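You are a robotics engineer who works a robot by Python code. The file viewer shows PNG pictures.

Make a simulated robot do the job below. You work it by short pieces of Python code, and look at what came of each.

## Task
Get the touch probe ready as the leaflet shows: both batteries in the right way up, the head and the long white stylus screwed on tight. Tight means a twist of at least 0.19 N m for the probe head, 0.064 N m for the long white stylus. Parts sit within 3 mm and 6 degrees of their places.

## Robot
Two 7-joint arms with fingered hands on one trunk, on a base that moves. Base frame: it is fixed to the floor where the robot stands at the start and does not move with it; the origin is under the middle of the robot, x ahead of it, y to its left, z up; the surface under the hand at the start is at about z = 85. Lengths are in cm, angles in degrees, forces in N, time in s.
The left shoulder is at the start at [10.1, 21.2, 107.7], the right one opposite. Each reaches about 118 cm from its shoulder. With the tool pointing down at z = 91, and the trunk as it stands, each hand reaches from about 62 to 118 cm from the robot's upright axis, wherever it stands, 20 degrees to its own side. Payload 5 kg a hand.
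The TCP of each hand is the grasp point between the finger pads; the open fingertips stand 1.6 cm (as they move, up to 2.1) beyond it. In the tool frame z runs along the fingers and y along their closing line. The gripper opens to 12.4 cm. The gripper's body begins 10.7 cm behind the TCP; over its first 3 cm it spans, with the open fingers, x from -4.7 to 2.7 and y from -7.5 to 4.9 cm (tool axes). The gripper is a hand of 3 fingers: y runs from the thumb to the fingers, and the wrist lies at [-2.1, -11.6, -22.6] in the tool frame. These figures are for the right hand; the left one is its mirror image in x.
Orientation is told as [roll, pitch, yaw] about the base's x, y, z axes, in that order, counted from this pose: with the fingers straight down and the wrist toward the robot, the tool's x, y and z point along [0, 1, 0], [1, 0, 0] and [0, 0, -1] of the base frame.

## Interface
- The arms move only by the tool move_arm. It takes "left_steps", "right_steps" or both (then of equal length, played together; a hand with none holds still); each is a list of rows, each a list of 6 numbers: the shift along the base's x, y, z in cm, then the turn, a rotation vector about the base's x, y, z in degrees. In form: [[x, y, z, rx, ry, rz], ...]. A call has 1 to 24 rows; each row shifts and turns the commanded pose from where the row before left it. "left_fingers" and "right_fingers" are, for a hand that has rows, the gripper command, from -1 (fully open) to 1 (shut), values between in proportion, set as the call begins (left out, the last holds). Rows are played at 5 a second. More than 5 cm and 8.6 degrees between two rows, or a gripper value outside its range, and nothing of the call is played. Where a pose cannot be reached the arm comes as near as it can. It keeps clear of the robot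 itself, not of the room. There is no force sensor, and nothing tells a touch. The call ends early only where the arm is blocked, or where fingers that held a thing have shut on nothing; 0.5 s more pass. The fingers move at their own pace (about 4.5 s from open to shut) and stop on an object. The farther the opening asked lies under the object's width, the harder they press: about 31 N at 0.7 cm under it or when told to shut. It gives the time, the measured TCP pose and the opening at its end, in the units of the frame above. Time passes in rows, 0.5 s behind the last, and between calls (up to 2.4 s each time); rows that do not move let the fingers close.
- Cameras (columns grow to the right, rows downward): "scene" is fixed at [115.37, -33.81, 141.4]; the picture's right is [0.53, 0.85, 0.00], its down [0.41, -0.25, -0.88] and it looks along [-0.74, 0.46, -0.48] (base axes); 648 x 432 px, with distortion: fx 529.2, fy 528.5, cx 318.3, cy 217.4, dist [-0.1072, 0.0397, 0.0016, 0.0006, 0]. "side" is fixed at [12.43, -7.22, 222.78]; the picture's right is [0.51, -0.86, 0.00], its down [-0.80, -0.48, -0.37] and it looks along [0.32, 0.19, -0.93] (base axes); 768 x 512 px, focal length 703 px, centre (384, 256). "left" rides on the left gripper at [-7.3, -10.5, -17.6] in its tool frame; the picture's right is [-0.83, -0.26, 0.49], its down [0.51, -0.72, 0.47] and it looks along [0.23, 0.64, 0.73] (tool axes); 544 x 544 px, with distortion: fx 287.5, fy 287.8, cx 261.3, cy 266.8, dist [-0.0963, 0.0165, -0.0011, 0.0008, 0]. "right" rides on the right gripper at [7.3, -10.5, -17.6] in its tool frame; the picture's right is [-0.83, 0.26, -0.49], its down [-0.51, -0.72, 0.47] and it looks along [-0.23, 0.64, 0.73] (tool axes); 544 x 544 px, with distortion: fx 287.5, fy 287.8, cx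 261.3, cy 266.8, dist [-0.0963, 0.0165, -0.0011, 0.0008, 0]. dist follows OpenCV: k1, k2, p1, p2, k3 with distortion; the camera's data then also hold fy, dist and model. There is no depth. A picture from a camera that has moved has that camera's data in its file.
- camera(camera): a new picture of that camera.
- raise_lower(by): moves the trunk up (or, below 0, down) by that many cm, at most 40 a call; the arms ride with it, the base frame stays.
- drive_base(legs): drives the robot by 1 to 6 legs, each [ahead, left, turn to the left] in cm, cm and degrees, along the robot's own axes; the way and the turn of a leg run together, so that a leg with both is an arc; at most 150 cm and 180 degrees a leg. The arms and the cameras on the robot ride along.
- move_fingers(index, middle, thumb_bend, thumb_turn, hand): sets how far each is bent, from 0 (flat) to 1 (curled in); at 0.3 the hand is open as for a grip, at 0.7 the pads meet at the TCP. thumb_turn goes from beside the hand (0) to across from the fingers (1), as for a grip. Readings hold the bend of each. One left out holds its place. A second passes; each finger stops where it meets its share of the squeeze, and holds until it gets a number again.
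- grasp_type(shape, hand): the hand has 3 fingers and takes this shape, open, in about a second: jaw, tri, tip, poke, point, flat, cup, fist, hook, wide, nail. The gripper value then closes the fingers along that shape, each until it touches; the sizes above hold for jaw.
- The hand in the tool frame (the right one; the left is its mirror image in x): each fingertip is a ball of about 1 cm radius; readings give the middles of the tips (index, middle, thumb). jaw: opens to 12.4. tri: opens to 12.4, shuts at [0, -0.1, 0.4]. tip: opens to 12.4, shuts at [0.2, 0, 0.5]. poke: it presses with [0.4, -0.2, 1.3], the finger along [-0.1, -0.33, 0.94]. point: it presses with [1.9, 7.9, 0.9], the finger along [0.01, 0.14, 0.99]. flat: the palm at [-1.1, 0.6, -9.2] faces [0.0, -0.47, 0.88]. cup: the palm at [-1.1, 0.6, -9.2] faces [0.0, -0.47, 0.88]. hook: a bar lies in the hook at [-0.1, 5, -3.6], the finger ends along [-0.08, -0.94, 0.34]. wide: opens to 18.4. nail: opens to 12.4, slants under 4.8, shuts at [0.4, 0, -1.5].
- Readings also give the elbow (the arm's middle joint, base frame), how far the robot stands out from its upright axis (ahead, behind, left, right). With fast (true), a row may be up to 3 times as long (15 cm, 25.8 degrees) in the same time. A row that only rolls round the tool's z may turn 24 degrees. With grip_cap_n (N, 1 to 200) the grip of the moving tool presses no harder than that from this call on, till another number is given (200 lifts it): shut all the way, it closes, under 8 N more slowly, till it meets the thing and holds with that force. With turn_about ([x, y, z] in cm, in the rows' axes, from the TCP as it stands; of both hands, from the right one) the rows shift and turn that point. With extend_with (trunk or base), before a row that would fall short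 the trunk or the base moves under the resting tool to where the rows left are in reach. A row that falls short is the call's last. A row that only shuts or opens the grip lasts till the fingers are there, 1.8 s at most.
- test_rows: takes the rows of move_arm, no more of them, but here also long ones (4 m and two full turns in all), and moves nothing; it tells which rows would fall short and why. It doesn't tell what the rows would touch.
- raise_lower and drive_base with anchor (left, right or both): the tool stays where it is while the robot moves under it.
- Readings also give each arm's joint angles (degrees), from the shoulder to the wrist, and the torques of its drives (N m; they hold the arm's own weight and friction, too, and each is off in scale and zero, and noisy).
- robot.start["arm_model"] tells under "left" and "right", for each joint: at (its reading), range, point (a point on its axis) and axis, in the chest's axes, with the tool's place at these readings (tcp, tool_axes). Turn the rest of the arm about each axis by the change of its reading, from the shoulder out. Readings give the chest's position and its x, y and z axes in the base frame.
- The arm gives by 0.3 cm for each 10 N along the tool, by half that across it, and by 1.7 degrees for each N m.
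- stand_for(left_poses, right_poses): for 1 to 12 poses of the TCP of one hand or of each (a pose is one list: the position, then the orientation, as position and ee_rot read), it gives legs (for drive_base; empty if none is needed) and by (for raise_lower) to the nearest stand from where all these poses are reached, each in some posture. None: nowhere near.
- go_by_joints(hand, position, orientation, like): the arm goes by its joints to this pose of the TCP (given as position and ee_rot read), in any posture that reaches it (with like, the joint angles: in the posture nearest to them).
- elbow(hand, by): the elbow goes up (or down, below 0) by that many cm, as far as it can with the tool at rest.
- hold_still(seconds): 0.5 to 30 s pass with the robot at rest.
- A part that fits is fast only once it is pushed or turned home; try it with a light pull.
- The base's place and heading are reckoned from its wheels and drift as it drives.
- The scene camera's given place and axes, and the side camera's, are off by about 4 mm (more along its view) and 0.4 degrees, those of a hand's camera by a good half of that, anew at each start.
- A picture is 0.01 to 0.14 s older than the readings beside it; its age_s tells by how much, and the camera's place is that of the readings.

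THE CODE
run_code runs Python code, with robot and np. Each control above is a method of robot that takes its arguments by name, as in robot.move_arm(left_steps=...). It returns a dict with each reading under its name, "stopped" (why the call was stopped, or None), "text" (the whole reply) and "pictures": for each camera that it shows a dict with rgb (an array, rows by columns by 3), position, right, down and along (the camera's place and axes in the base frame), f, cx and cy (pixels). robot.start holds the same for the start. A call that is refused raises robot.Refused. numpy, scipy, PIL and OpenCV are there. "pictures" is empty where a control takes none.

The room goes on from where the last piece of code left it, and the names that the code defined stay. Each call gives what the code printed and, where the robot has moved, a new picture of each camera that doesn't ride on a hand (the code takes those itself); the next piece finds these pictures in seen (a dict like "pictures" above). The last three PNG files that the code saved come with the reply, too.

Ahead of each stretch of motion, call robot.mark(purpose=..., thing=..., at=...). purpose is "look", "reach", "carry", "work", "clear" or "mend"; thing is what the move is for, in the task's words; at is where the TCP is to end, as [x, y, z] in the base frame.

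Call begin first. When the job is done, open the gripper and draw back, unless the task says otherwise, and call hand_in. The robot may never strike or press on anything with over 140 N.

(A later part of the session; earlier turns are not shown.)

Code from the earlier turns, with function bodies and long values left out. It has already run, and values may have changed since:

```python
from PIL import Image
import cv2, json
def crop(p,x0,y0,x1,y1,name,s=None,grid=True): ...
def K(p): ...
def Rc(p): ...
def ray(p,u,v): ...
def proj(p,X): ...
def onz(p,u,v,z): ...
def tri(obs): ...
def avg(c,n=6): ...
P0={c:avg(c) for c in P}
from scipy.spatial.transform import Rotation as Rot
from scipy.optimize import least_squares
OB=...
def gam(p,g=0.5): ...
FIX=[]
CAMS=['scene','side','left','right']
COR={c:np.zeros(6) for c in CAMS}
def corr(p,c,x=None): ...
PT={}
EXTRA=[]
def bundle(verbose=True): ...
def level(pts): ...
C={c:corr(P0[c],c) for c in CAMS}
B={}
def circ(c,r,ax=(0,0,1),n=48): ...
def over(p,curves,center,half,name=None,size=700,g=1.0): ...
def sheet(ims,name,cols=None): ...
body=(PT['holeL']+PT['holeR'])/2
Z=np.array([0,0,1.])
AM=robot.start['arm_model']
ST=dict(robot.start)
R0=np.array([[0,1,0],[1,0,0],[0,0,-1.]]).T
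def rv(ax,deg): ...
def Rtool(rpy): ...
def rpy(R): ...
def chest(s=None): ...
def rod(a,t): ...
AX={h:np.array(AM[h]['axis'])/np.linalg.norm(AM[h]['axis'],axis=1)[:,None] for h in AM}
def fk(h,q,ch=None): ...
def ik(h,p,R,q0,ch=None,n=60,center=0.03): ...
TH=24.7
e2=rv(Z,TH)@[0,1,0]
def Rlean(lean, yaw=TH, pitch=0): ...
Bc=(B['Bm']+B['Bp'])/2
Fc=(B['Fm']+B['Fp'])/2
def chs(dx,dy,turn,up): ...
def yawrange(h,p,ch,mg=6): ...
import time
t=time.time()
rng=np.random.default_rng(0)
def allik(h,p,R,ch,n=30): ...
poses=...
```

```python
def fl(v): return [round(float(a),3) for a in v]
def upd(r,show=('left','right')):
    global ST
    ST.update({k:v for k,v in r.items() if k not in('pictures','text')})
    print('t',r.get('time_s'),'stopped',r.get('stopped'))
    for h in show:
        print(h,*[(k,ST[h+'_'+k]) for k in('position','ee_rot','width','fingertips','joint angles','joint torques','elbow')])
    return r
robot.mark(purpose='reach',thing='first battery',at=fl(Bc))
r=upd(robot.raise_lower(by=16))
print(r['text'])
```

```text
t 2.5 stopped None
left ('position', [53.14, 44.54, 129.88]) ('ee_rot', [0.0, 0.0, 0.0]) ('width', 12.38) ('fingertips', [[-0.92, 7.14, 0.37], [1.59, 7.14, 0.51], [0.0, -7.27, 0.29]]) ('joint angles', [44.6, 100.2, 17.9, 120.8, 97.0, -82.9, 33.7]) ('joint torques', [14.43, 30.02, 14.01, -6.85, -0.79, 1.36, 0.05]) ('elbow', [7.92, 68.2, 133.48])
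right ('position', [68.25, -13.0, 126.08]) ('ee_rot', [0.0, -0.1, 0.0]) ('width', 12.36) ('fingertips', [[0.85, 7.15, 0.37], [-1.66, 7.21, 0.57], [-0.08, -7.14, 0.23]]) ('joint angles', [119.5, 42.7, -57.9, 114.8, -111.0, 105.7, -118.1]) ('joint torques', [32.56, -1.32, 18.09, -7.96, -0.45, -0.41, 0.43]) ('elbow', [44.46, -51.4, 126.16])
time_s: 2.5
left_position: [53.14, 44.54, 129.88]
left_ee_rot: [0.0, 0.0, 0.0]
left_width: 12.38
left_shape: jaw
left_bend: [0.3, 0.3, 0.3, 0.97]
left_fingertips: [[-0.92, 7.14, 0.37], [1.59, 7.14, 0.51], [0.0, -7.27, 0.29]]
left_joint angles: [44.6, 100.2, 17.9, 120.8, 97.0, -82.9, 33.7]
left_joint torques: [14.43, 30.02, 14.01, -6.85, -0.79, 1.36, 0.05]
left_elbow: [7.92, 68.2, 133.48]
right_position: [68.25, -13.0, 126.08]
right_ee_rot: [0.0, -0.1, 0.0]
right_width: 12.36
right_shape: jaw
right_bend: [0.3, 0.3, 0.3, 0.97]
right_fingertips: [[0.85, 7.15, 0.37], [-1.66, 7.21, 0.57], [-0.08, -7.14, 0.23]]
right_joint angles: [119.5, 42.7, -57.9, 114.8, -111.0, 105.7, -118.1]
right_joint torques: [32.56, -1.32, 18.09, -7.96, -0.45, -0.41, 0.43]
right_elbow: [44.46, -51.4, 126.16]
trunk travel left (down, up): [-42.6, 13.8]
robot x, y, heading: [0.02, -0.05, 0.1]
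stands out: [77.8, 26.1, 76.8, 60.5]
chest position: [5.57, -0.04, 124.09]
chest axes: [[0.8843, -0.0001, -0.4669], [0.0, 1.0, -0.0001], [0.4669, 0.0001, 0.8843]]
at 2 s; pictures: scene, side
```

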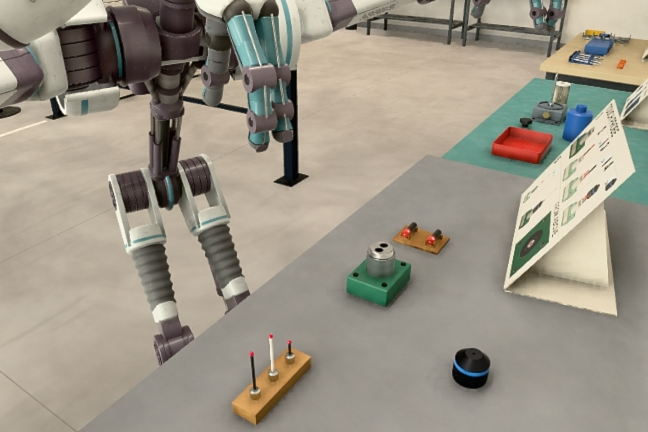

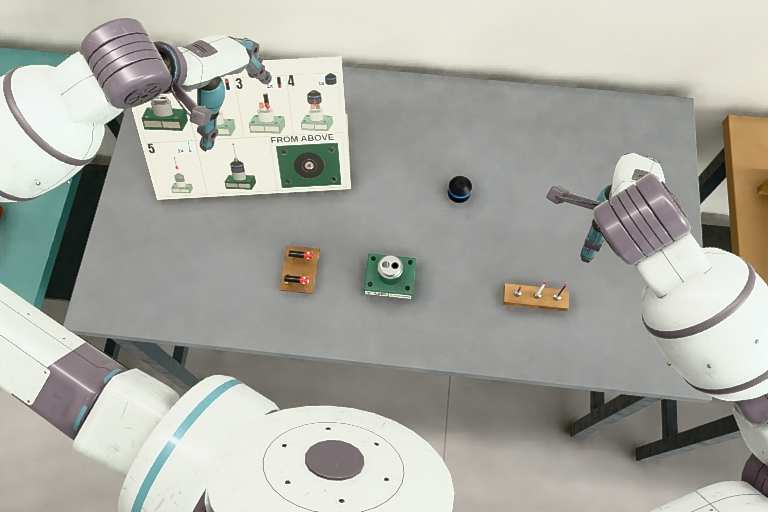

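```python
P1={c:avg(c) for c in CAMS}; S1=dict(ST)
for st in [(-10,0,20,0),(-12,-3,22,0),(-15,-3,22,0),(-15,-8,22,0)]:
    ch=chs(*st); print(st,'R',yawrange('right',body+2*Z,ch),yawrange('right',body+5*Z,ch),'head',yawrange('right',PT['head']-2*Z,ch),'sty',yawrange('right',PT['ballW']-6*Z,ch))
    poses=[('p1',Bc,Rlean(-40)),('i1',PT['holeL']+3*Z,Rlean(50)),('p2',Fc,Rlean(50)),('i2',PT['holeR']+3*Z,Rlean(-40,TH))]
    q=[129,21,-115,105,45,-99,76]
    for n,p,R in poses:
        q,e,m,pts=ik('left',p,R,q,ch,n=100); print('    ',n,q.round(),round(e,2),round(m),pts[3].round(),pts[5].round())
sheet([Image.fromarray(P1[c]['rgb']).resize((1000,1000),Image.BICUBIC) for c in('left','right')],'a.png')
crop(P1['side'],130,50,360,205,'b.png',s=7)
```

```text
(-10, 0, 20, 0) R [-265, 75] [-265, 75] head [-105, 55] sty [-295, 55]
     p1 [ 124.   25. -120.  112.   48. -101.   83.] 0.0 14 [ 26.  54. 126.] [ 44.  19. 105.]
     i1 [ 79.  45. -64. 124.  33. -51. 102.] 0.0 20 [  6.  62. 102.] [ 36.  30. 109.]
     p2 [ 61.  66. -57. 124.  38. -28.  91.] 0.0 20 [-12.  67. 106.] [ 26.  46. 100.]
     i2 [ 137.   -0. -120.   99.   72.  -99.   88.] 0.0 16 [ 34.  35. 137.] [ 50.   0. 115.]
(-12, -3, 22, 0) R [-265, 75] [-265, 75] head [-105, 55] sty [-295, 55]
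     p1 [ 121.   25. -116.  107.   44.  -99.   77.] 0.0 16 [ 22.  52. 124.] [ 44.  19. 105.]
     i1 [ 82.  44. -66. 119.  37. -47.  98.] 0.0 25 [  4.  60. 103.] [ 36.  30. 109.]
     p2 [ 69.  64. -64. 119.  46. -25.  84.] 0.0 25 [-13.  64. 106.] [ 26.  46. 100.]
     i2 [ 135.    1. -119.   96.   68.  -99.   83.] 0.0 16 [ 31.  34. 135.] [ 50.   0. 115.]
(-15, -3, 22, 0) R [-265, 65] [-265, 65] head [-85, 55] sty [-295, 55]
     p1 [ 120.   24. -115.  103.   44.  -98.   74.] 0.0 17 [ 20.  51. 123.] [ 44.  19. 105.]
     i1 [ 84.  42. -67. 115.  39. -46.  96.] 0.0 29 [  3.  59. 103.] [ 36.  30. 109.]
     p2 [ 71.  61. -64. 116.  49. -26.  81.] 0.0 28 [-14.  64. 105.] [ 26.  46. 100.]
     i2 [ 133.   -0. -117.   91.   66.  -99.   79.] 0.0 16 [ 28.  34. 134.] [ 50.   0. 115.]
(-15, -8, 22, 0) R [-265, 65] [-265, 65] head [-75, 55] sty [-285, 55]
     p1 [ 117.   30. -110.  102.   39.  -97.   68.] 0.0 18 [ 16.  50. 121.] [ 44.  19. 105.]
     i1 [ 85.  46. -67. 113.  45. -41.  92.] 0.0 31 [  0.  56. 105.] [ 36.  30. 109.]
     p2 [ 76.  65. -69. 112.  61. -21.  71.] 0.0 32 [-15.  60. 108.] [ 26.  46. 100.]
     i2 [ 132.    5. -117.   93.   63.  -98.   77.] 0.0 17 [ 27.  33. 133.] [ 50.   0. 115.]
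at 2 s; pictures: a.png, b.png
```

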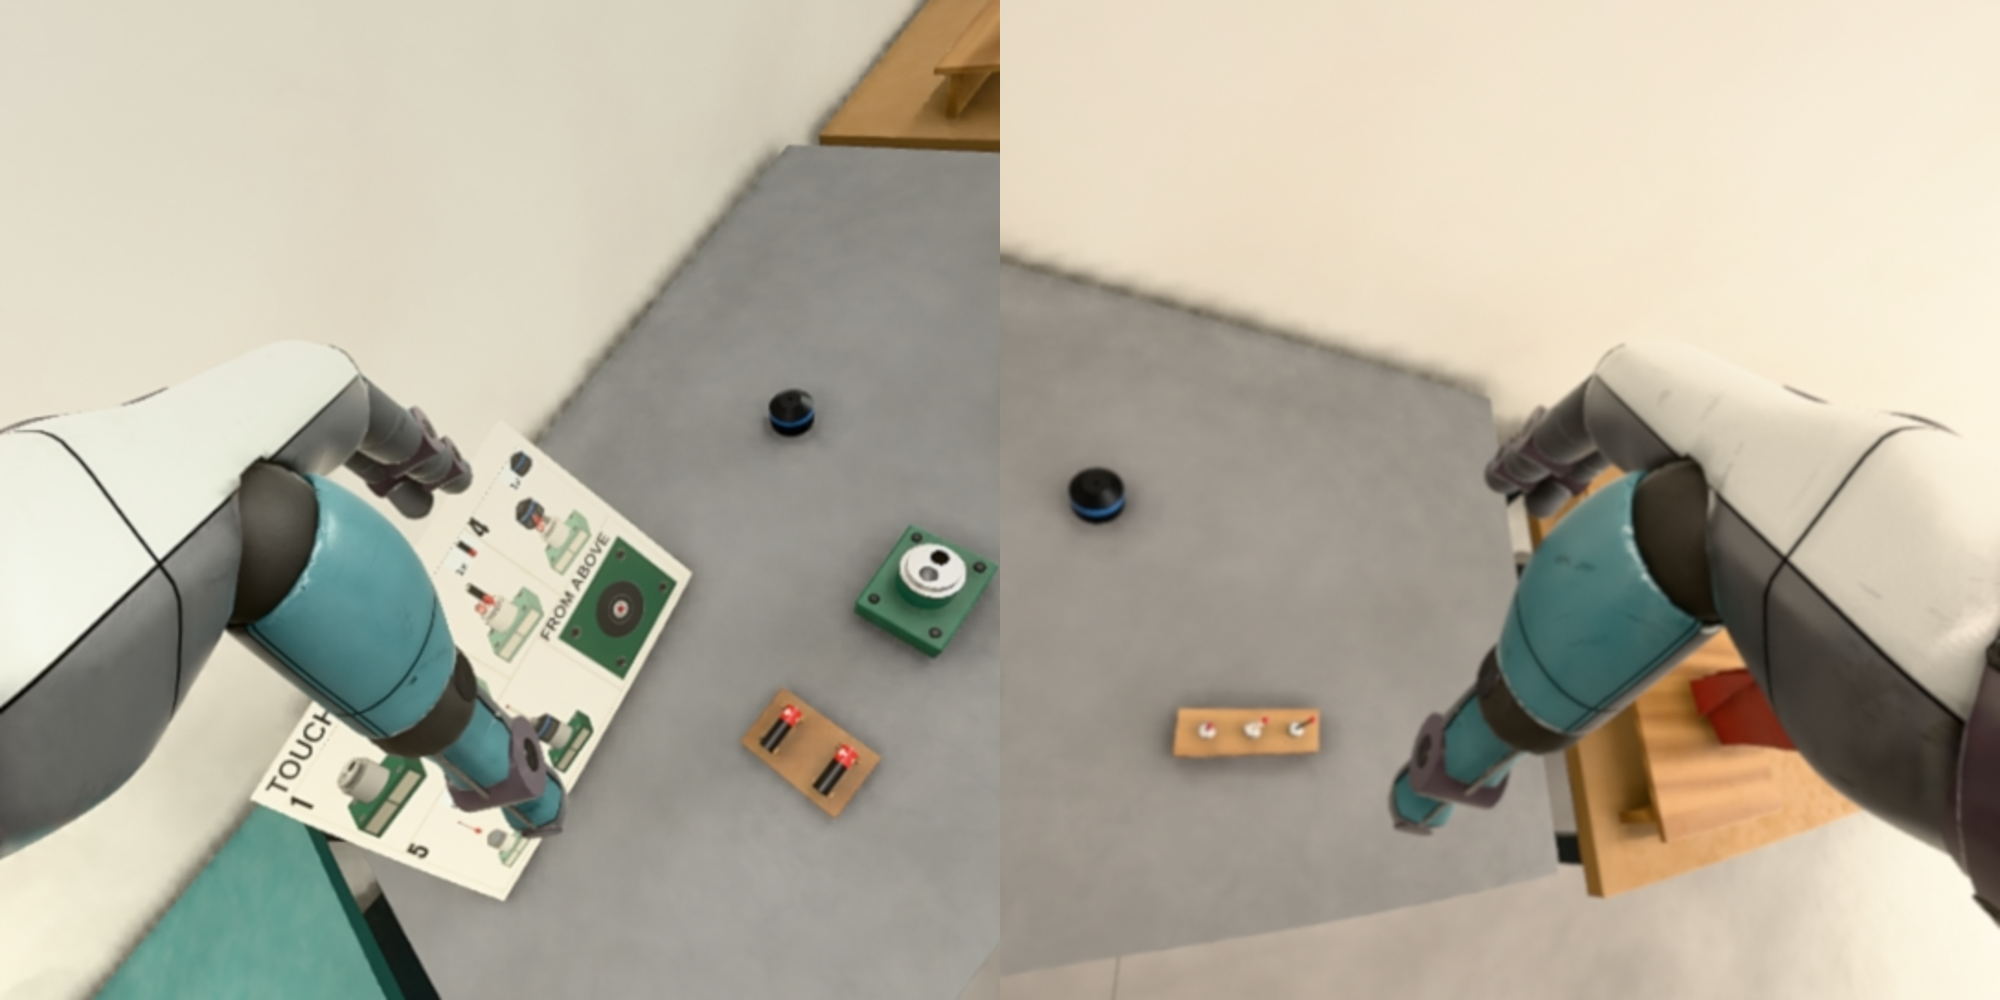

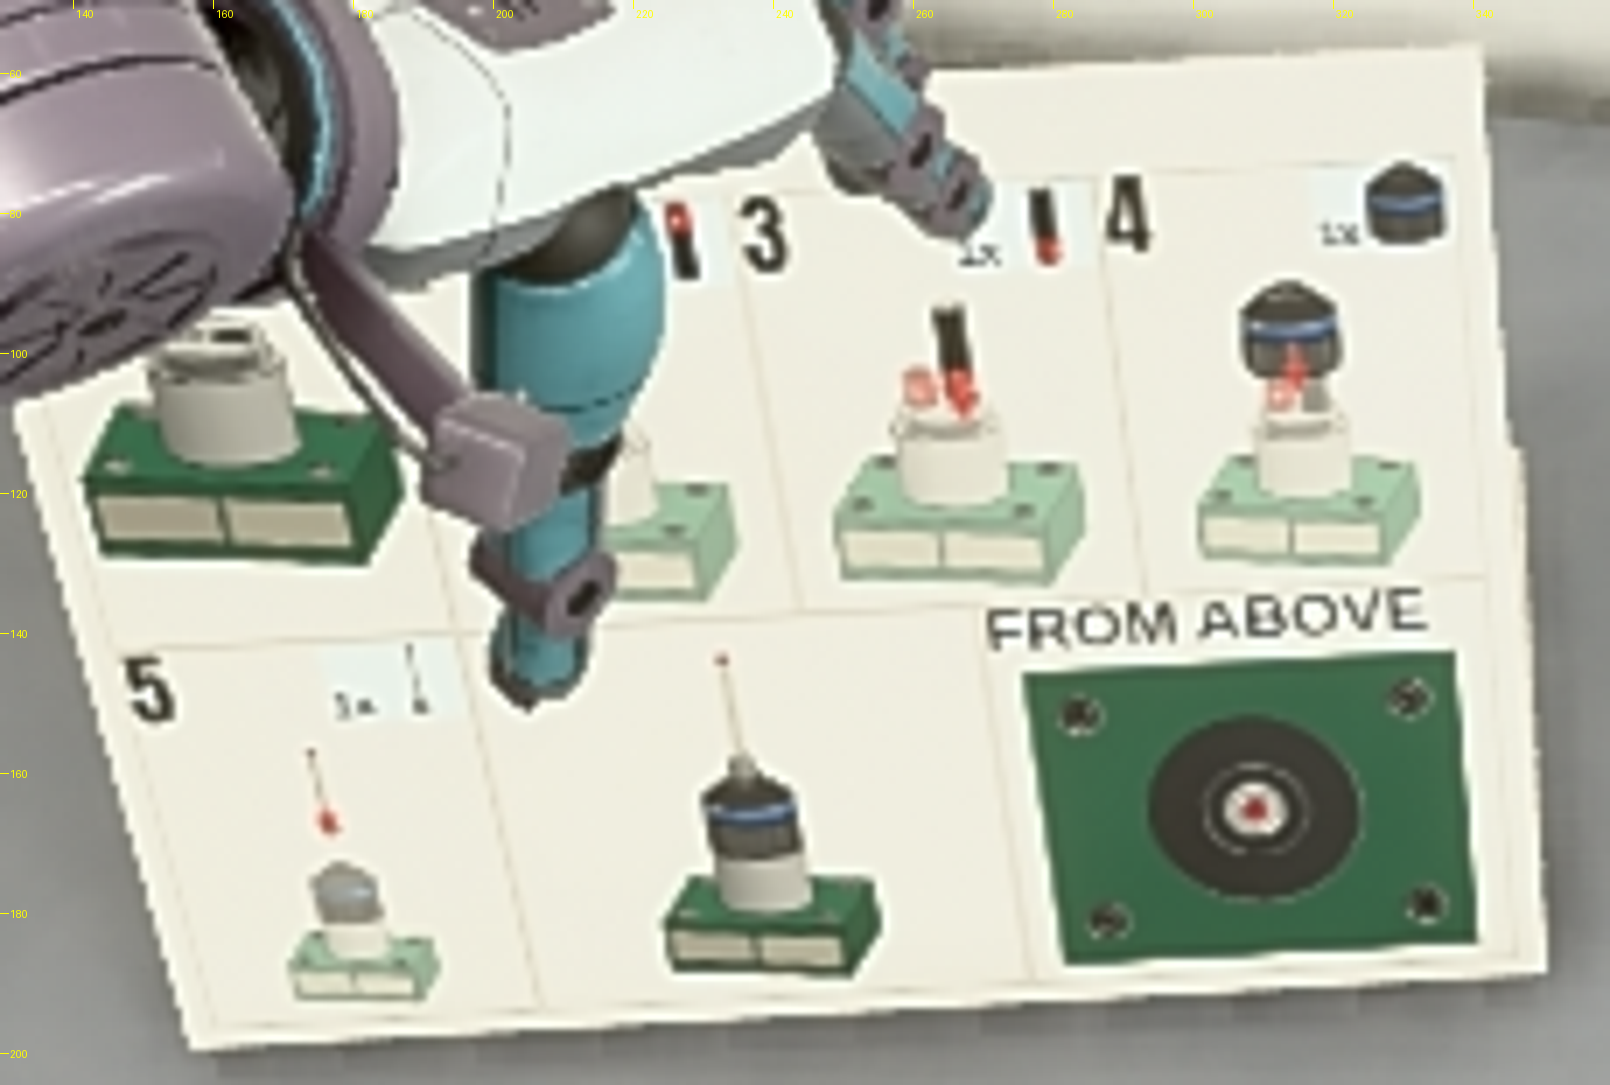

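```python
r=upd(robot.drive_base(legs=[[-11,0,20]],anchor='both'))
print({k:ST[k] for k in('robot x, y, heading','chest position','chest axes')})
P2={c:avg(c) for c in CAMS}; S2=dict(ST)
```

```text
t 6.2 stopped None
left ('position', [52.76, 44.8, 129.88]) ('ee_rot', [0.2, 0.0, 0.6]) ('width', 12.37) ('fingertips', [[-0.92, 7.14, 0.37], [1.59, 7.14, 0.51], [0.0, -7.27, 0.29]]) ('joint angles', [-2.3, 138.1, 41.6, 98.3, 116.8, -50.0, 21.5]) ('joint torques', [32.57, 13.19, 14.33, -10.95, -0.39, 1.34, 0.05]) ('elbow', [-2.14, 56.13, 153.92])
right ('position', [68.0, -12.55, 126.13]) ('ee_rot', [0.0, 0.0, 0.5]) ('width', 12.36) ('fingertips', [[0.85, 7.15, 0.37], [-1.66, 7.21, 0.57], [-0.08, -7.14, 0.23]]) ('joint angles', [116.8, 62.0, -55.2, 109.3, -113.8, 104.5, -124.3]) ('joint torques', [28.15, -0.36, 17.87, -6.69, -0.37, -0.47, 0.47]) ('elbow', [41.17, -48.62, 124.74])
{'robot x, y, heading': [-10.83, -2.16, 20.2], 'chest position': [-5.75, -0.02, 124.11], 'chest axes': [[0.8295, 0.3067, -0.4667], [-0.3468, 0.938, 0.0], [0.4378, 0.1618, 0.8844]]}
at 6 s; pictures: scene, side
```

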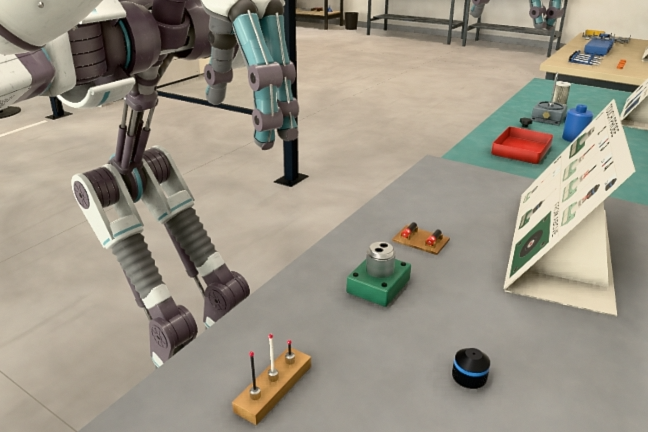

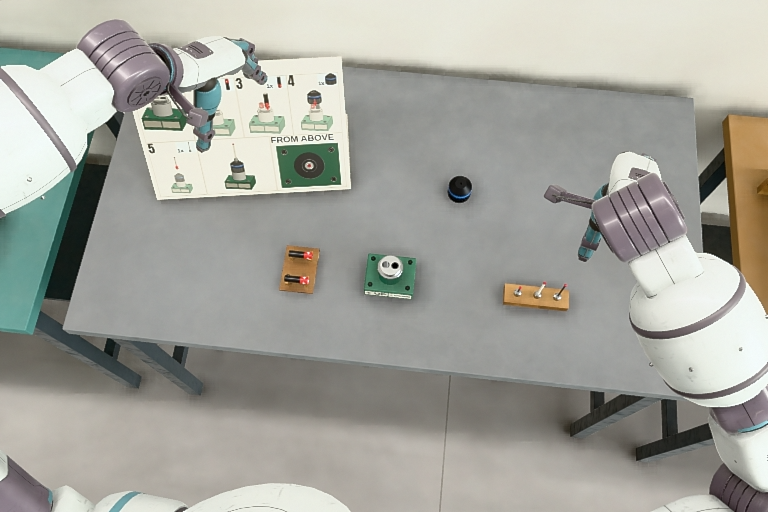

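```python
L1=-40
pre=Fc+12*Z-1*e2
q,e,m,pts=ik('left',pre,Rlean(L1),[124,25,-120,112,48,-101,83],n=100); print(q,e,m,pts[3],pts[5])
robot.mark(purpose='reach',thing='first battery',at=fl(Fc))
r=upd(robot.grasp_type(shape='tip',hand='left'),['left'])
try:
    r=upd(robot.go_by_joints(hand='left',position=fl(pre),orientation=fl(rpy(Rlean(L1))),like=fl(q)),['left'])
    print(r['text'])
except robot.Refused as ex: print(ex)
P3={c:avg(c) for c in CAMS}; S3=dict(ST)
crop(P3['left'],0,0,544,544,'a.png',s=2)
```

```text
[ 139.02   24.89 -121.05  120.79   61.06 -101.35   85.11] 5.554230314824231e-14 13.646108361121179 [ 22.27  51.4  137.62] [ 39.85  16.18 117.28]
t 7.1 stopped None
left ('position', [52.66, 44.85, 130.0]) ('ee_rot', [0.2, -0.1, 0.6]) ('width', 11.91) ('fingertips', [[-0.1, 6.68, 0.39], [1.3, -0.41, -5.49], [0.0, -7.27, 0.29]]) ('joint angles', [-2.3, 138.1, 41.6, 98.4, 116.8, -50.0, 21.5]) ('joint torques', [31.84, 13.66, 13.66, -11.36, -0.51, 1.43, 0.01]) ('elbow', [-2.14, 56.13, 153.92])
t 17.0 stopped None
left ('position', [44.97, 32.76, 98.66]) ('ee_rot', [39.9, -0.1, 24.7]) ('width', 11.9) ('fingertips', [[-0.1, 6.68, 0.39], [1.3, -0.38, -5.63], [0.0, -7.27, 0.29]]) ('joint angles', [139.1, 24.9, -121.1, 120.9, 61.1, -101.3, 85.4]) ('joint torques', [39.01, -1.35, 13.61, -3.61, -1.2, -0.95, 0.01]) ('elbow', [22.36, 51.41, 137.89])
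time_s: 17.0
left_position: [44.97, 32.76, 98.66]
left_ee_rot: [39.9, -0.1, 24.7]
left_width: 11.9
left_shape: tip
left_bend: [0.32, 0.93, 0.3, 0.97]
left_fingertips: [[-0.1, 6.68, 0.39], [1.3, -0.38, -5.63], [0.0, -7.27, 0.29]]
left_joint angles: [139.1, 24.9, -121.1, 120.9, 61.1, -101.3, 85.4]
left_joint torques: [39.01, -1.35, 13.61, -3.61, -1.2, -0.95, 0.01]
left_elbow: [22.36, 51.41, 137.89]
right_position: [68.04, -12.6, 126.17]
right_ee_rot: [0.0, 0.0, 0.5]
right_width: 12.36
right_shape: jaw
right_bend: [0.3, 0.3, 0.3, 0.97]
right_fingertips: [[0.85, 7.15, 0.37], [-1.66, 7.21, 0.57], [-0.08, -7.14, 0.23]]
right_joint angles: [116.6, 61.9, -54.9, 109.3, -113.9, 104.6, -124.3]
right_joint torques: [28.06, 0.05, 18.09, -6.66, -0.35, -0.55, 0.47]
right_elbow: [40.89, -48.8, 124.53]
trunk travel left (down, up): [-42.6, 13.7]
robot x, y, heading: [-10.85, -2.16, 20.2]
stands out: [79.2, 26.1, 47.3, 71.3]
chest position: [-5.8, -0.0, 124.08]
chest axes: [[0.8296, 0.3068, -0.4664], [-0.3469, 0.9379, -0.0001], [0.4375, 0.1618, 0.8846]]
at 17 s; pictures: scene, side, a.png
```

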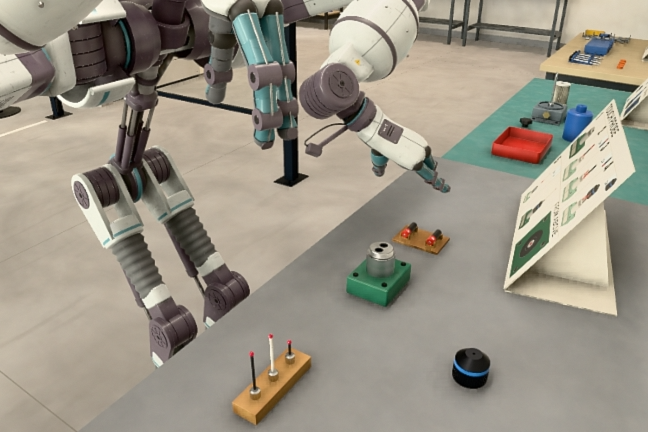

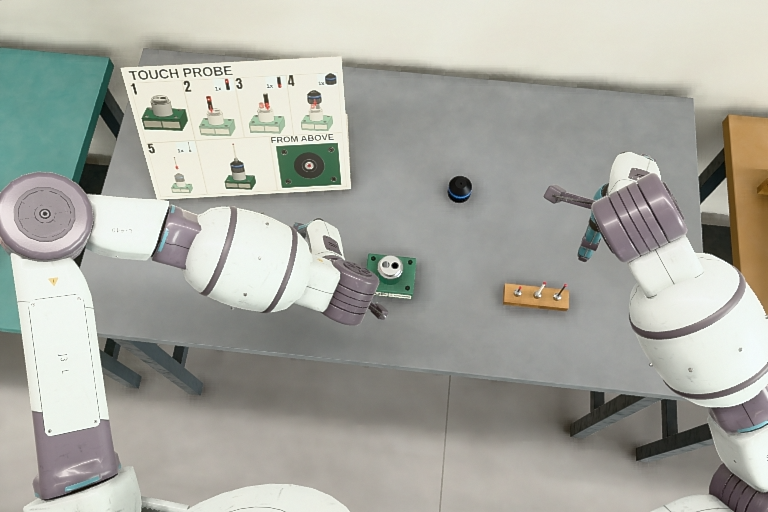

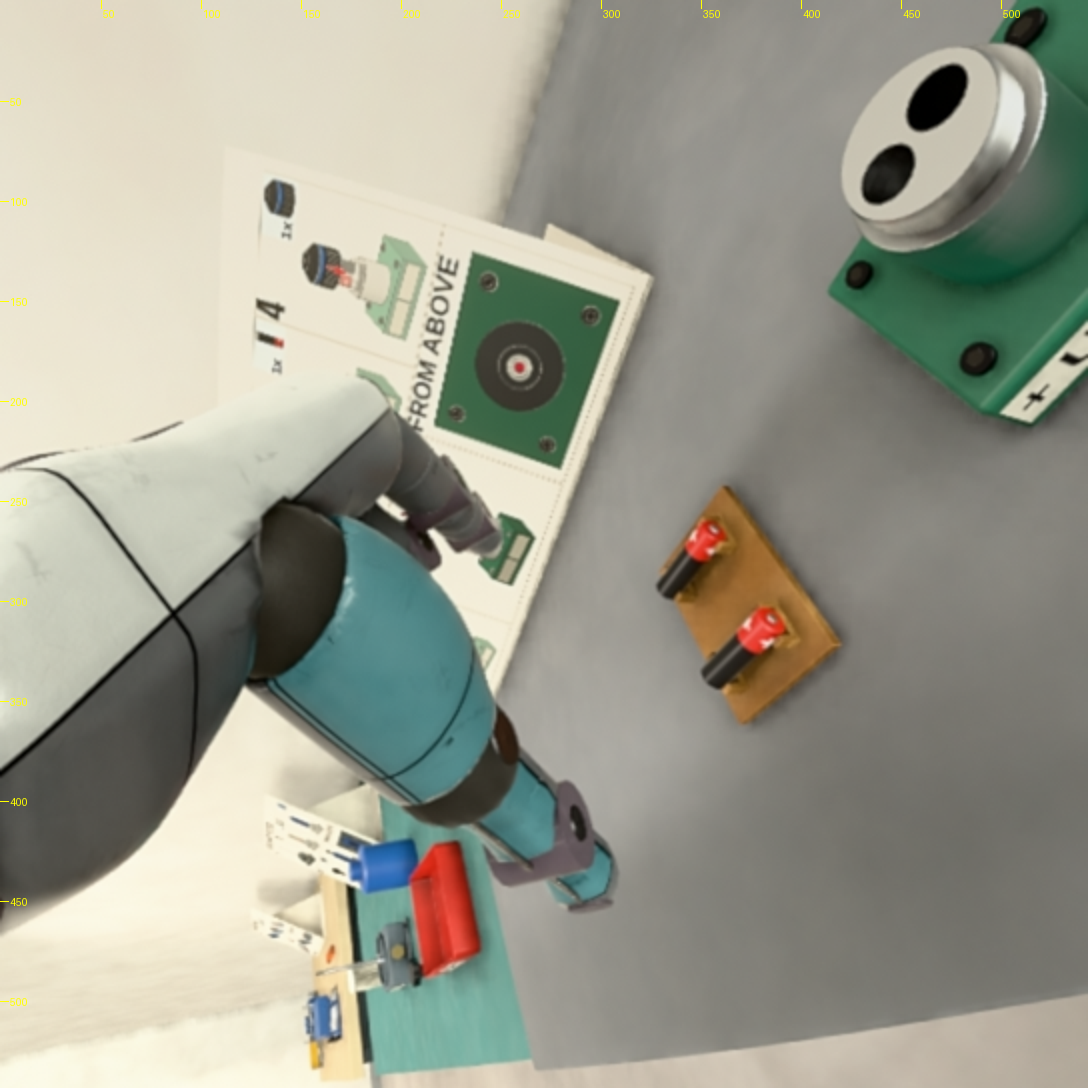

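```python
from scipy.ndimage import map_coordinates, gaussian_filter
def samp(img,uv): return map_coordinates(img,[uv[...,1],uv[...,0]],order=1,mode='nearest')
def blob(p,X,r,kind='dark',search=0.9):
    # rectify on the horizontal plane, threshold at half contrast, take the centroid
    rgb=p['rgb'].astype(float)
    img={'dark':-rgb[...,1],'red':rgb[...,0]-1.6*rgb[...,1]+.6*rgb[...,2]}[kind]
    g=np.linspace(-r-search,r+search,161); dx=g[1]-g[0]
    XX,YY=np.meshgrid(g,g)
    if kind=='red':
        n=X-p['position'];n/=np.linalg.norm(n);a=np.cross(n,p['down']);a/=np.linalg.norm(a);b=np.cross(n,a)
    else: a,b=np.eye(3)[:2]
    Q=X+XX.reshape(-1,1)*a+YY.reshape(-1,1)*b
    uv=proj(p,Q); H,W=img.shape
    c=proj(p,circ(X,r*1.15))
    if np.dot(X-p['position'],p['along'])<3 or c.min()<1 or c[:,0].max()>W-2 or c[:,1].max()>H-2: return None
    I=samp(img,uv).reshape(XX.shape); RR=np.hypot(XX,YY)
    k1=(RR<r*.85)/(RR<r*.85).sum(); k2=(RR>r*1.15)&(RR<r*1.4); k=k1-k2/k2.sum()
    sc=cv2.filter2D(I,-1,k,borderType=cv2.BORDER_REPLICATE); sc[RR>search*.8]=-1e9
    j=np.unravel_index(sc.argmax(),sc.shape); c=np.array([XX[j],YY[j]])
    for it in range(4):
        t=np.linspace(0,2*np.pi,48,endpoint=False); rs=np.linspace(r*.55,r*1.45,40); E=[]
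        for th in t:
            d=np.array([np.cos(th),np.sin(th)]); pp=c+np.outer(rs,d)
            v=samp(I,(pp-g[0])/dx); dv=np.maximum(-np.diff(v),0)**2
            if dv.sum()>0: E.append(c+d*(dv@((rs[1:]+rs[:-1])/2))/dv.sum())
        E=np.array(E)
        s=least_squares(lambda x:np.linalg.norm(E-x[:2],axis=1)-x[2],[*c,r],loss='soft_l1',f_scale=.03); c=s.x[:2]
    Xc=X+c[0]*a+c[1]*b
    return proj(p,Xc)[0],c,s.x[2],np.std(s.fun),sc.max()
RAD={'holeL':.75,'holeR':.75,'sBL':.47,'sBR':.47,'sFL':.47,'sFR':.47,'ballW':.33,'ballB':.33,'ballS':.33,'head':.22}
def detect(c,p,names=None,show=True,search=.9):
    q=corr(p,c); out={}; ims=[]
    for n in names or RAD:
        try: b=blob(q,PT[n],RAD[n],'red' if n.startswith('ball') else 'dark',search)
        except Exception as ex: b=None
        if b is None: continue
        out[n]=b
        if show: print(c,n,b[0],b[1],'r %.3f sd %.3f sc %.0f'%b[2:])
    return out
D={}
for nm,PP in(('P0',P0),('P1',P1),('P2',P2),('P3',P3)):
    for c in CAMS:
        if c in('scene','side') and nm!='P2': continue
        if nm=='P3' and c=='right': continue
        print(nm); D[nm,c]=detect(c,PP[c])
crop(P3['left'],315,230,435,370,'a.png',s=8)
crop(P3['left'],400,0,544,220,'b.png',s=5)
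```

```text
P0
left holeL [526.13 264.13] [-0.01 -0.01] r 0.716 sd 0.008 sc 156
left sBL [484.96 287.73] [-0. -0.] r 0.509 sd 0.011 sc 49
left sBR [514.23 244.52] [ 0.08 -0.03] r 0.482 sd 0.040 sc 74
left sFL [530.95 309.52] [-0.02  0.01] r 0.522 sd 0.023 sc 40
left head [426.12 160.52] [ 0.39 -0.61] r 0.239 sd 0.032 sc 9
P0
right ballW [170.06 370.39] [-0.06 -0.02] r 0.294 sd 0.006 sc 62
right ballB [204.36 370.79] [-0.03 -0.  ] r 0.297 sd 0.005 sc 65
right ballS [126.98 376.46] [-0.   -0.03] r 0.292 sd 0.003 sc 68
right head [ 46.87 205.88] [0.01 0.  ] r 0.211 sd 0.010 sc 6
P1
left holeL [504.67 311.78] [ 0.06 -0.02] r 0.710 sd 0.017 sc 106
left holeR [510.8  302.88] [ 0.06 -0.01] r 0.666 sd 0.018 sc 185
left sBL [474.93 325.21] [ 0.07 -0.03] r 0.506 sd 0.012 sc 47
left sBR [498.2  292.02] [0.07 0.01] r 0.505 sd 0.029 sc 45
left sFL [508.33 343.75] [ 0.06 -0.02] r 0.507 sd 0.015 sc 39
left sFR [532.5  308.11] [ 0.09 -0.  ] r 0.517 sd 0.019 sc 41
left head [429.49 216.53] [ 0.08 -0.04] r 0.229 sd 0.010 sc 5
P1
right ballW [143.84 391.43] [ 0.   -0.02] r 0.313 sd 0.006 sc 36
right ballB [169.71 391.11] [0.05 0.01] r 0.317 sd 0.009 sc 32
right ballS [113.72 394.64] [-0.02  0.01] r 0.314 sd 0.005 sc 33
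right head [ 52.04 262.38] [-0.11 -0.13] r 0.225 sd 0.006 sc 4
P2
scene holeL [383.42 244.83] [ 0.02 -0.02] r 0.686 sd 0.024 sc 145
scene holeR [378.48 249.56] [ 0.03 -0.03] r 0.686 sd 0.023 sc 154
scene sBL [402.94 263.86] [ 0.07 -0.04] r 0.515 sd 0.030 sc 56
scene sBR [383.89 284.56] [ 0.07 -0.02] r 0.523 sd 0.035 sc 57
scene sFL [371.85 253.78] [-0.58 -0.39] r 0.476 sd 0.063 sc 23
scene sFR [355.1  274.19] [ 0.03 -0.02] r 0.518 sd 0.031 sc 52
scene ballW [270.22 335.7 ] [ 0.02 -0.  ] r 0.299 sd 0.005 sc 72
scene ballB [251.03 353.52] [-0.03 -0.02] r 0.301 sd 0.006 sc 85
scene ballS [288.81 341.63] [ 0.02 -0.01] r 0.309 sd 0.005 sc 66
scene head [473.51 353.39] [ 0.04 -0.  ] r 0.201 sd 0.013 sc 20
P2
side holeL [385.35 264.15] [-0.01 -0.04] r 0.733 sd 0.047 sc 97
side holeR [394.52 265.14] [-0.03 -0.02] r 0.682 sd 0.017 sc 198
side sBL [372.81 258.07] [-0.02 -0.04] r 0.489 sd 0.026 sc 69
side sBR [409.68 261.75] [ 0.   -0.01] r 0.481 sd 0.029 sc 68
side sFL [369.57 283.7 ] [-0.03 -0.01] r 0.480 sd 0.026 sc 63
side sFR [407.06 287.59] [ 0.01 -0.02] r 0.488 sd 0.018 sc 69
side ballW [544.21 282.72] [-0.04 -0.02] r 0.314 sd 0.008 sc 42
side ballB [565.03 284.95] [ 0.01 -0.01] r 0.317 sd 0.011 sc 39
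side ballS [519.91 287.33] [-0.07 -0.01] r 0.320 sd 0.008 sc 37
side head [460.58 183.14] [-0.09 -0.07] r 0.213 sd 0.012 sc 12
P2
left holeL [507.77 309.55] [-0.02 -0.08] r 0.712 sd 0.016 sc 110
left holeR [514.17 300.57] [-0.03 -0.1 ] r 0.667 sd 0.016 sc 183
left sBL [477.82 322.83] [ 0.01 -0.12] r 0.495 sd 0.013 sc 47
left sBR [501.77 289.87] [-0.03 -0.11] r 0.511 sd 0.029 sc 49
left sFL [511.26 341.6 ] [-0.02 -0.09] r 0.511 sd 0.015 sc 44
left sFR [536.11 306.12] [-0.01 -0.1 ] r 0.507 sd 0.019 sc 45
left head [433.44 214.26] [-0.08 -0.2 ] r 0.223 sd 0.011 sc 5
P2
right ballW [147.76 391.47] [ 0.06 -0.05] r 0.314 sd 0.005 sc 37
right ballB [173.45 391.5 ] [ 0.09 -0.05] r 0.320 sd 0.005 sc 33
right ballS [117.58 394.44] [ 0.09 -0.01] r 0.315 sd 0.004 sc 38
right head [ 57.31 262.42] [-0.09  0.03] r 0.220 sd 0.008 sc 5
P3
left holeL [443.11  86.88] [ 0.08 -0.2 ] r 0.741 sd 0.004 sc 171
left holeR [467.44  48.78] [ 0.08 -0.21] r 0.738 sd 0.006 sc 194
left sBL [429.04 137.03] [ 0.11 -0.2 ] r 0.534 sd 0.029 sc 54
left sBR [512.13  14.05] [ 0.13 -0.22] r 0.534 sd 0.055 sc 76
left sFL [488.52 179.18] [ 0.07 -0.18] r 0.520 sd 0.019 sc 59
at 17 s; pictures: a.png, b.png
```

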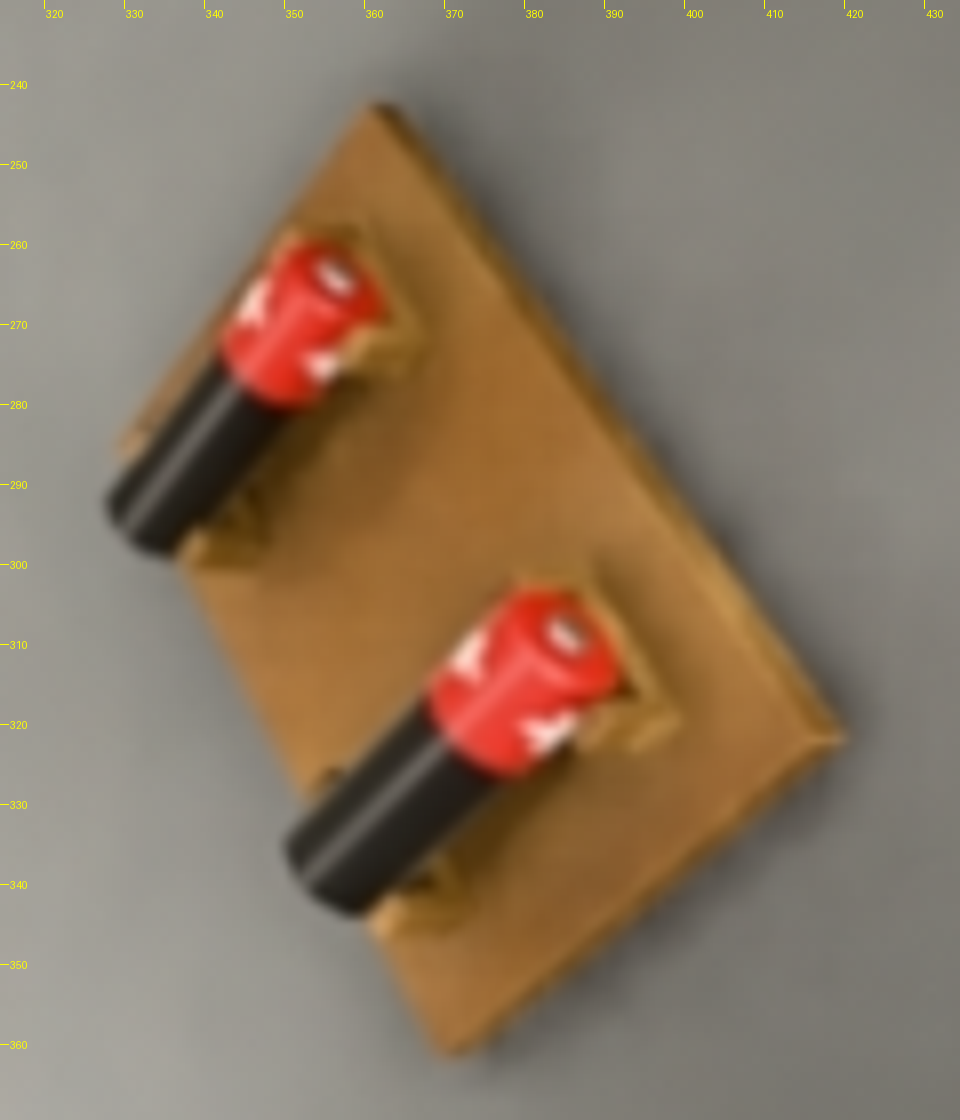

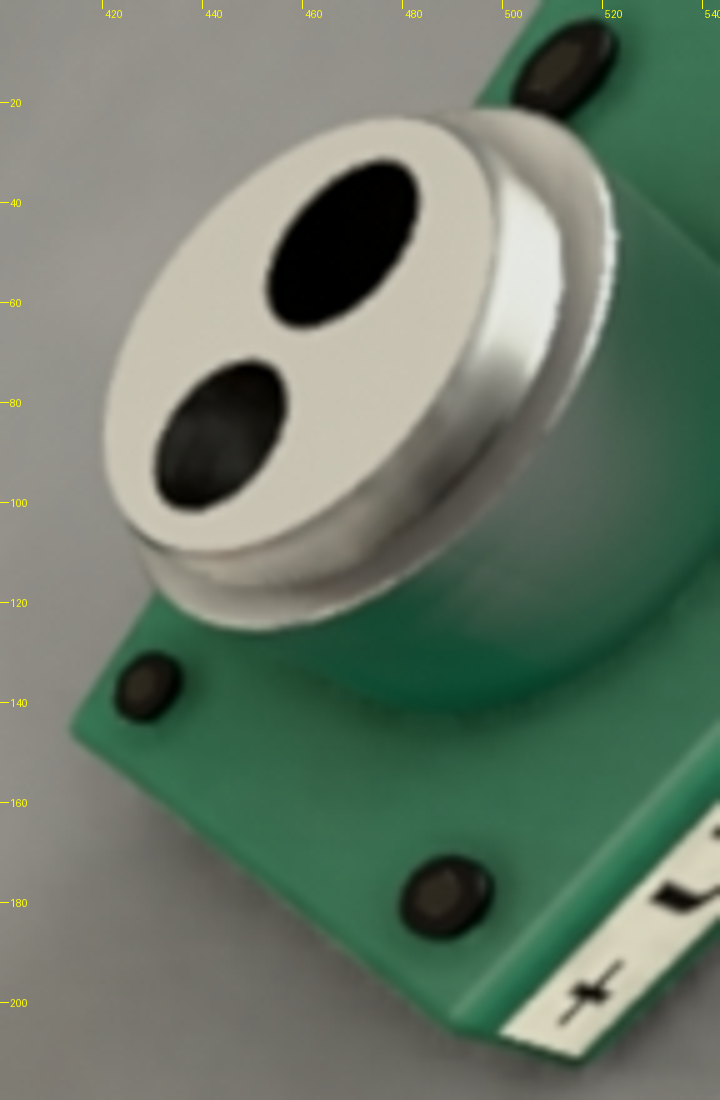

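```python
VIEWS={}  # name -> (cam,pic,{point:uv},predrive)
def addview(nm,c,p,d,drop=(),pre=False,extra={}):
    o={n:(b[0],.3 if n[0]=='s' or n=='head' else .15) for n,b in d.items() if n not in drop and b[3]<.05 and np.abs(b[1]).max()<.38}
    o.update({n:(np.array(uv),.6) for n,uv in extra.items()})
    VIEWS[nm+c]=(c,p,o,pre)
bo=lambda c:{k:OB[k][c] for k in('bBL','bBR','bFL','bFR') if c in OB[k]}
addview('P0','left',P0['left'],D['P0','left'],('sBR','head'),True,{**bo('left'),'head':OB['head']['left'],'holeR':OB['holeR']['left']})
addview('P0','right',P0['right'],D['P0','right'],(),True)
for c in('left','right'): addview('P1',c,P1[c],D['P1',c],(),True); addview('P2',c,P2[c],D['P2',c])
addview('P2','scene',P2['scene'],D['P2','scene'],('sFL',),True,bo('scene'))
addview('P2','side',P2['side'],D['P2','side'],(),True,bo('side'))
addview('P3','left',P3['left'],D['P3','left'],('sBR',),False,{'bBR':(360.7,241.6),'bFR':(416,322),'bFL':(369.3,361.2)})
def fproj(p,X):
    Xc=(np.atleast_2d(X)-p['position'])@Rc(p).T; x=Xc[:,0]/Xc[:,2];y=Xc[:,1]/Xc[:,2]
    k1,k2,p1,p2,k3=p.get('dist',np.zeros(5)); r2=x*x+y*y; f=1+k1*r2+k2*r2*r2
    return np.c_[p['f']*(x*f+2*p1*x*y+p2*(r2+2*x*x))+p['cx'],p.get('fy',p['f'])*(y*f+p1*(r2+2*y*y)+2*p2*x*y)+p['cy']]
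proj=lambda p,X:fproj(p,np.array(X,float))
VN={}
def bundle(verbose=True):
    names=sorted({n for v in VIEWS.values() for n in v[2]}); hv=[k for k,v in VIEWS.items() if v[0] in('left','right')]
    x0=np.concatenate([COR[c] for c in CAMS]+[PT[n] for n in names]+[np.zeros(3+6*len(hv))]); o1=24+3*len(names)
    sig={'scene':[.4,.4,.7,.4,.4,.4],'side':[.4,.4,.7,.4,.4,.4],'left':[.22,.22,.35,.22,.22,.22],'right':[.22,.22,.35,.22,.22,.22]}
    def res(x,det=False):
        cs={c:x[6*i:6*i+6] for i,c in enumerate(CAMS)}; pts={n:x[24+3*i:27+3*i] for i,n in enumerate(names)}
        dr=x[o1:o1+3]; r=[dr/[.2,.2,.2]];d=[]
        for k,(c,p,o,pre) in VIEWS.items():
            cc=cs[c]; X=np.array([pts[n] for n in o])
            if k in hv:
                w=x[o1+3+6*hv.index(k):][:6]; cc=cc+w; r.append(w/[.05,.05,.05,.07,.07,.07])
                if det: VN[k]=w
                if pre: X=X@rv(Z,dr[2]).T+[dr[0],dr[1],0]
            e=proj(corr(p,c,cc),X)-np.array([v[0] for v in o.values()]); r.append((e/np.array([[v[1]] for v in o.values()])).ravel())
            d+=[(k,n,ee) for n,ee in zip(o,e)]
        for c,p,X,uv,s in FIX:
            e=(proj(corr(p,c,cs[c]),X)[0]-uv); r.append(e/s); d.append((c,'fix',e))
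        for c in CAMS: r.append(cs[c]/sig[c])
        for f in EXTRA: r.append(f(pts))
        return d if det else np.concatenate(r)
    s=least_squares(res,x0,loss='soft_l1',f_scale=2)
    sd=np.sqrt(np.diag(np.linalg.pinv(s.jac.T@s.jac)))
    for i,c in enumerate(CAMS):
        COR[c]=s.x[6*i:6*i+6]; print(c,COR[c],sd[6*i:6*i+6])
    for i,n in enumerate(names):
        PT[n]=s.x[24+3*i:27+3*i]
        if verbose: print(n,PT[n],sd[24+3*i:27+3*i])
    print('drift',s.x[o1:o1+3],'cost',s.cost,[(c,n,e) for c,n,e in res(s.x,True) if np.abs(e).max()>0.7])
    if verbose: print(VN)
bundle()
from scipy.spatial import ConvexHull
def silpts(p,a,b,r,n=14,caps=True):
    # 3D points on the outline of a cylinder a-b, with outward 3D normals
    ax=(b-a)/np.linalg.norm(b-a); v=p['position']-a; vp=v-ax*(v@ax); dd=np.linalg.norm(vp); u=vp/dd; w=np.cross(ax,u)
    s=r/dd; X=[];N=[];T=[]
    for sg in(1,-1):
        nn=u*s+sg*w*np.sqrt(1-s*s)
        for t in np.linspace(.04,.96,n): X.append(a+t*(b-a)+r*nn);N.append(nn);T.append((sg,t))
    if caps:
        for e,o,t in((a,-ax,0),(b,ax,1)):
            sg=-1 if (p['position']-e)@o>0 else 1
            for th in np.radians(np.linspace(-55,55,7)):
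                d=sg*u*np.cos(th)+w*np.sin(th); x=e+r*d; tn=np.cross(ax,d); nn=np.cross(tn,x-p['position']); nn/=np.linalg.norm(nn)
                if nn@(o+.3*d)<0: nn=-nn
                X.append(x);N.append(nn);T.append((0,t))
    return np.array(X),np.array(N),np.array(T)
def edges(p,X,N,rng_cm):
    uv=proj(p,X); n2=(proj(p,X+.01*N)-uv)/.01; sc=np.linalg.norm(n2,axis=1); n2/=sc[:,None]
    lin=(p['rgb']/255.)**2.0; E=[];W=[]
    for u,n,s in zip(uv,n2,sc):
        h=max(2.2,rng_cm*s); ts=np.arange(-h,h+.01,.2); pp=u+np.outer(ts,n)
        v=np.stack([samp(lin[...,k],pp) for k in range(3)],1); g=np.linalg.norm(np.diff(v,axis=0),axis=1); tm=(ts[1:]+ts[:-1])/2
        gs=gaussian_filter(g,2.5); j=gs.argmax(); m=np.abs(tm-tm[j])<1.7; ww=g[m]**2
        E.append(u+n*(ww@tm[m])/(ww.sum()+1e-12)); W.append(g[m].sum())
    return np.array(E),n2,np.array(W)
def fitcyl(pics,model,x0,sig,masks={},rngs=(.3,.15,.1),minw=.05,n=14):
    x=np.array(x0,float)
    for rg in rngs:
        dat=[]
        for c,p in pics.items():
            for ci,cyl in enumerate(model(x)):
                X,N,T=silpts(p,*cyl,n=n); E,n2,W=edges(p,X,N,rg); ok=W>minw
                if c in masks: ok&=masks[c](ci,T,E)
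                dat.append((c,p,ci,E,n2,ok))
        def res(x):
            cy=model(x)
            return np.concatenate([(((proj(p,silpts(p,*cy[ci],n=n)[0])-E)*n2).sum(1)[ok])/.25 for c,p,ci,E,n2,ok in dat]+[(x-x0)/sig])
        s=least_squares(res,x,loss='cauchy',f_scale=1.5); x=s.x
    return x,np.sqrt(np.diag(np.linalg.pinv(s.jac.T@s.jac))),dat
def showfit(pics,cyls,dat,center,half,name,extra=[],size=600,g=.8,cols=None):
    ims=[]
    for c,p in pics.items():
        cv=list(extra)
        for a,b,r in cyls:
            X,N,T=silpts(p,a,b,r,n=2,caps=False); cv+=[circ(a,r,b-a),circ(b,r,b-a),X[:2],X[2:]]
        for cc,pp,ci,E,n2,ok in dat:
            if cc==c: cv+=[[p['position']+30*ray(p,*e)] for e in E[ok]]
        ims.append(over(p,cv,center,half,size=size,g=g))
    sheet(ims,name,cols)
def cview(k): c,p,o,pre=VIEWS[k]; return corr(p,c,COR[c]+VN.get(k,0))
def bmodel(x):
    ax=rv(Z,x[3])@[0,-1,0]; return [(x[:3]-ax*x[4]/2,x[:3]+ax*x[4]/2,x[5])]
pics={k:cview(k) for k in('P2scene','P2side','P2left','P3left')}
BF={}
for nm,c0,f in(('F',Fc,'a.png'),('B',Bc,'b.png')):
    x,sd,dat=fitcyl(pics,bmodel,[*(c0+[.05,-.15,0]),TH,4.9,.7],np.array([.5,.5,.5,3,.3,.05])); print(nm,x,sd); BF[nm]=x
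    showfit(pics,bmodel(x),dat,x[:3],4,f,cols=2)
```

```text
scene [ 0.01 -0.17  0.12 -0.24 -0.56 -0.25] [0.26 0.29 0.32 0.17 0.16 0.2 ]
side [-0.09  0.04 -0.03  0.04  0.16  0.05] [0.34 0.33 0.35 0.14 0.14 0.15]
left [ 0.09 -0.02  0.31 -0.04 -0.24 -0.08] [0.15 0.16 0.15 0.12 0.12 0.14]
right [-0.09 -0.05  0.24 -0.14  0.08  0.2 ] [0.17 0.17 0.17 0.17 0.17 0.16]
bBL [50.38 39.98 85.45] [0.2  0.14 0.16]
bBR [53.3  33.6  85.44] [0.19 0.14 0.16]
bFL [41.31 35.8  85.45] [0.19 0.14 0.16]
bFR [44.2  29.48 85.46] [0.18 0.14 0.16]
ballB [ 68.4  -13.96  94.61] [0.18 0.17 0.17]
ballS [65.08 -6.68 90.61] [0.18 0.16 0.17]
ballW [ 66.74 -10.32  94.63] [0.17 0.16 0.17]
head [80.11 14.7  89.34] [0.19 0.15 0.17]
holeL [54.81 18.27 93.11] [0.17 0.13 0.15]
holeR [55.57 16.59 93.12] [0.17 0.13 0.15]
sBL [56.16 22.05 88.56] [0.17 0.13 0.15]
sBR [59.3  15.14 88.56] [0.17 0.14 0.15]
sFL [51.05 19.72 88.56] [0.17 0.13 0.15]
sFR [54.2  12.81 88.56] [0.17 0.14 0.15]
drift [ 0.02 -0.06  0.09] cost 14.925929231650247 []
{'P0left': array([ 0.01, -0.02,  0.  , -0.04, -0.03, -0.  ]), 'P0right': array([-0.04, -0.  ,  0.03, -0.02,  0.02, -0.  ]), 'P1left': array([ 0.01,  0.01, -0.  ,  0.01, -0.03, -0.02]), 'P2left': array([-0.01, -0.  ,  0.01,  0.  ,  0.04,  0.01]), 'P1right': array([ 0.02, -0.01, -0.04, -0.01,  0.03, -0.  ]), 'P2right': array([ 0.02,  0.01,  0.01,  0.01, -0.04,  0.03]), 'P3left': array([-0.  ,  0.01,  0.  ,  0.03, -0.01,  0.01])}
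F [44.75 33.63 86.6  24.74  4.86  0.7 ] [0.01 0.01 0.02 0.25 0.02 0.01]
B [49.76 35.92 86.62 23.51  4.86  0.68] [0.01 0.01 0.01 0.29 0.02 0.01]
at 17 s; pictures: a.png, b.png
```

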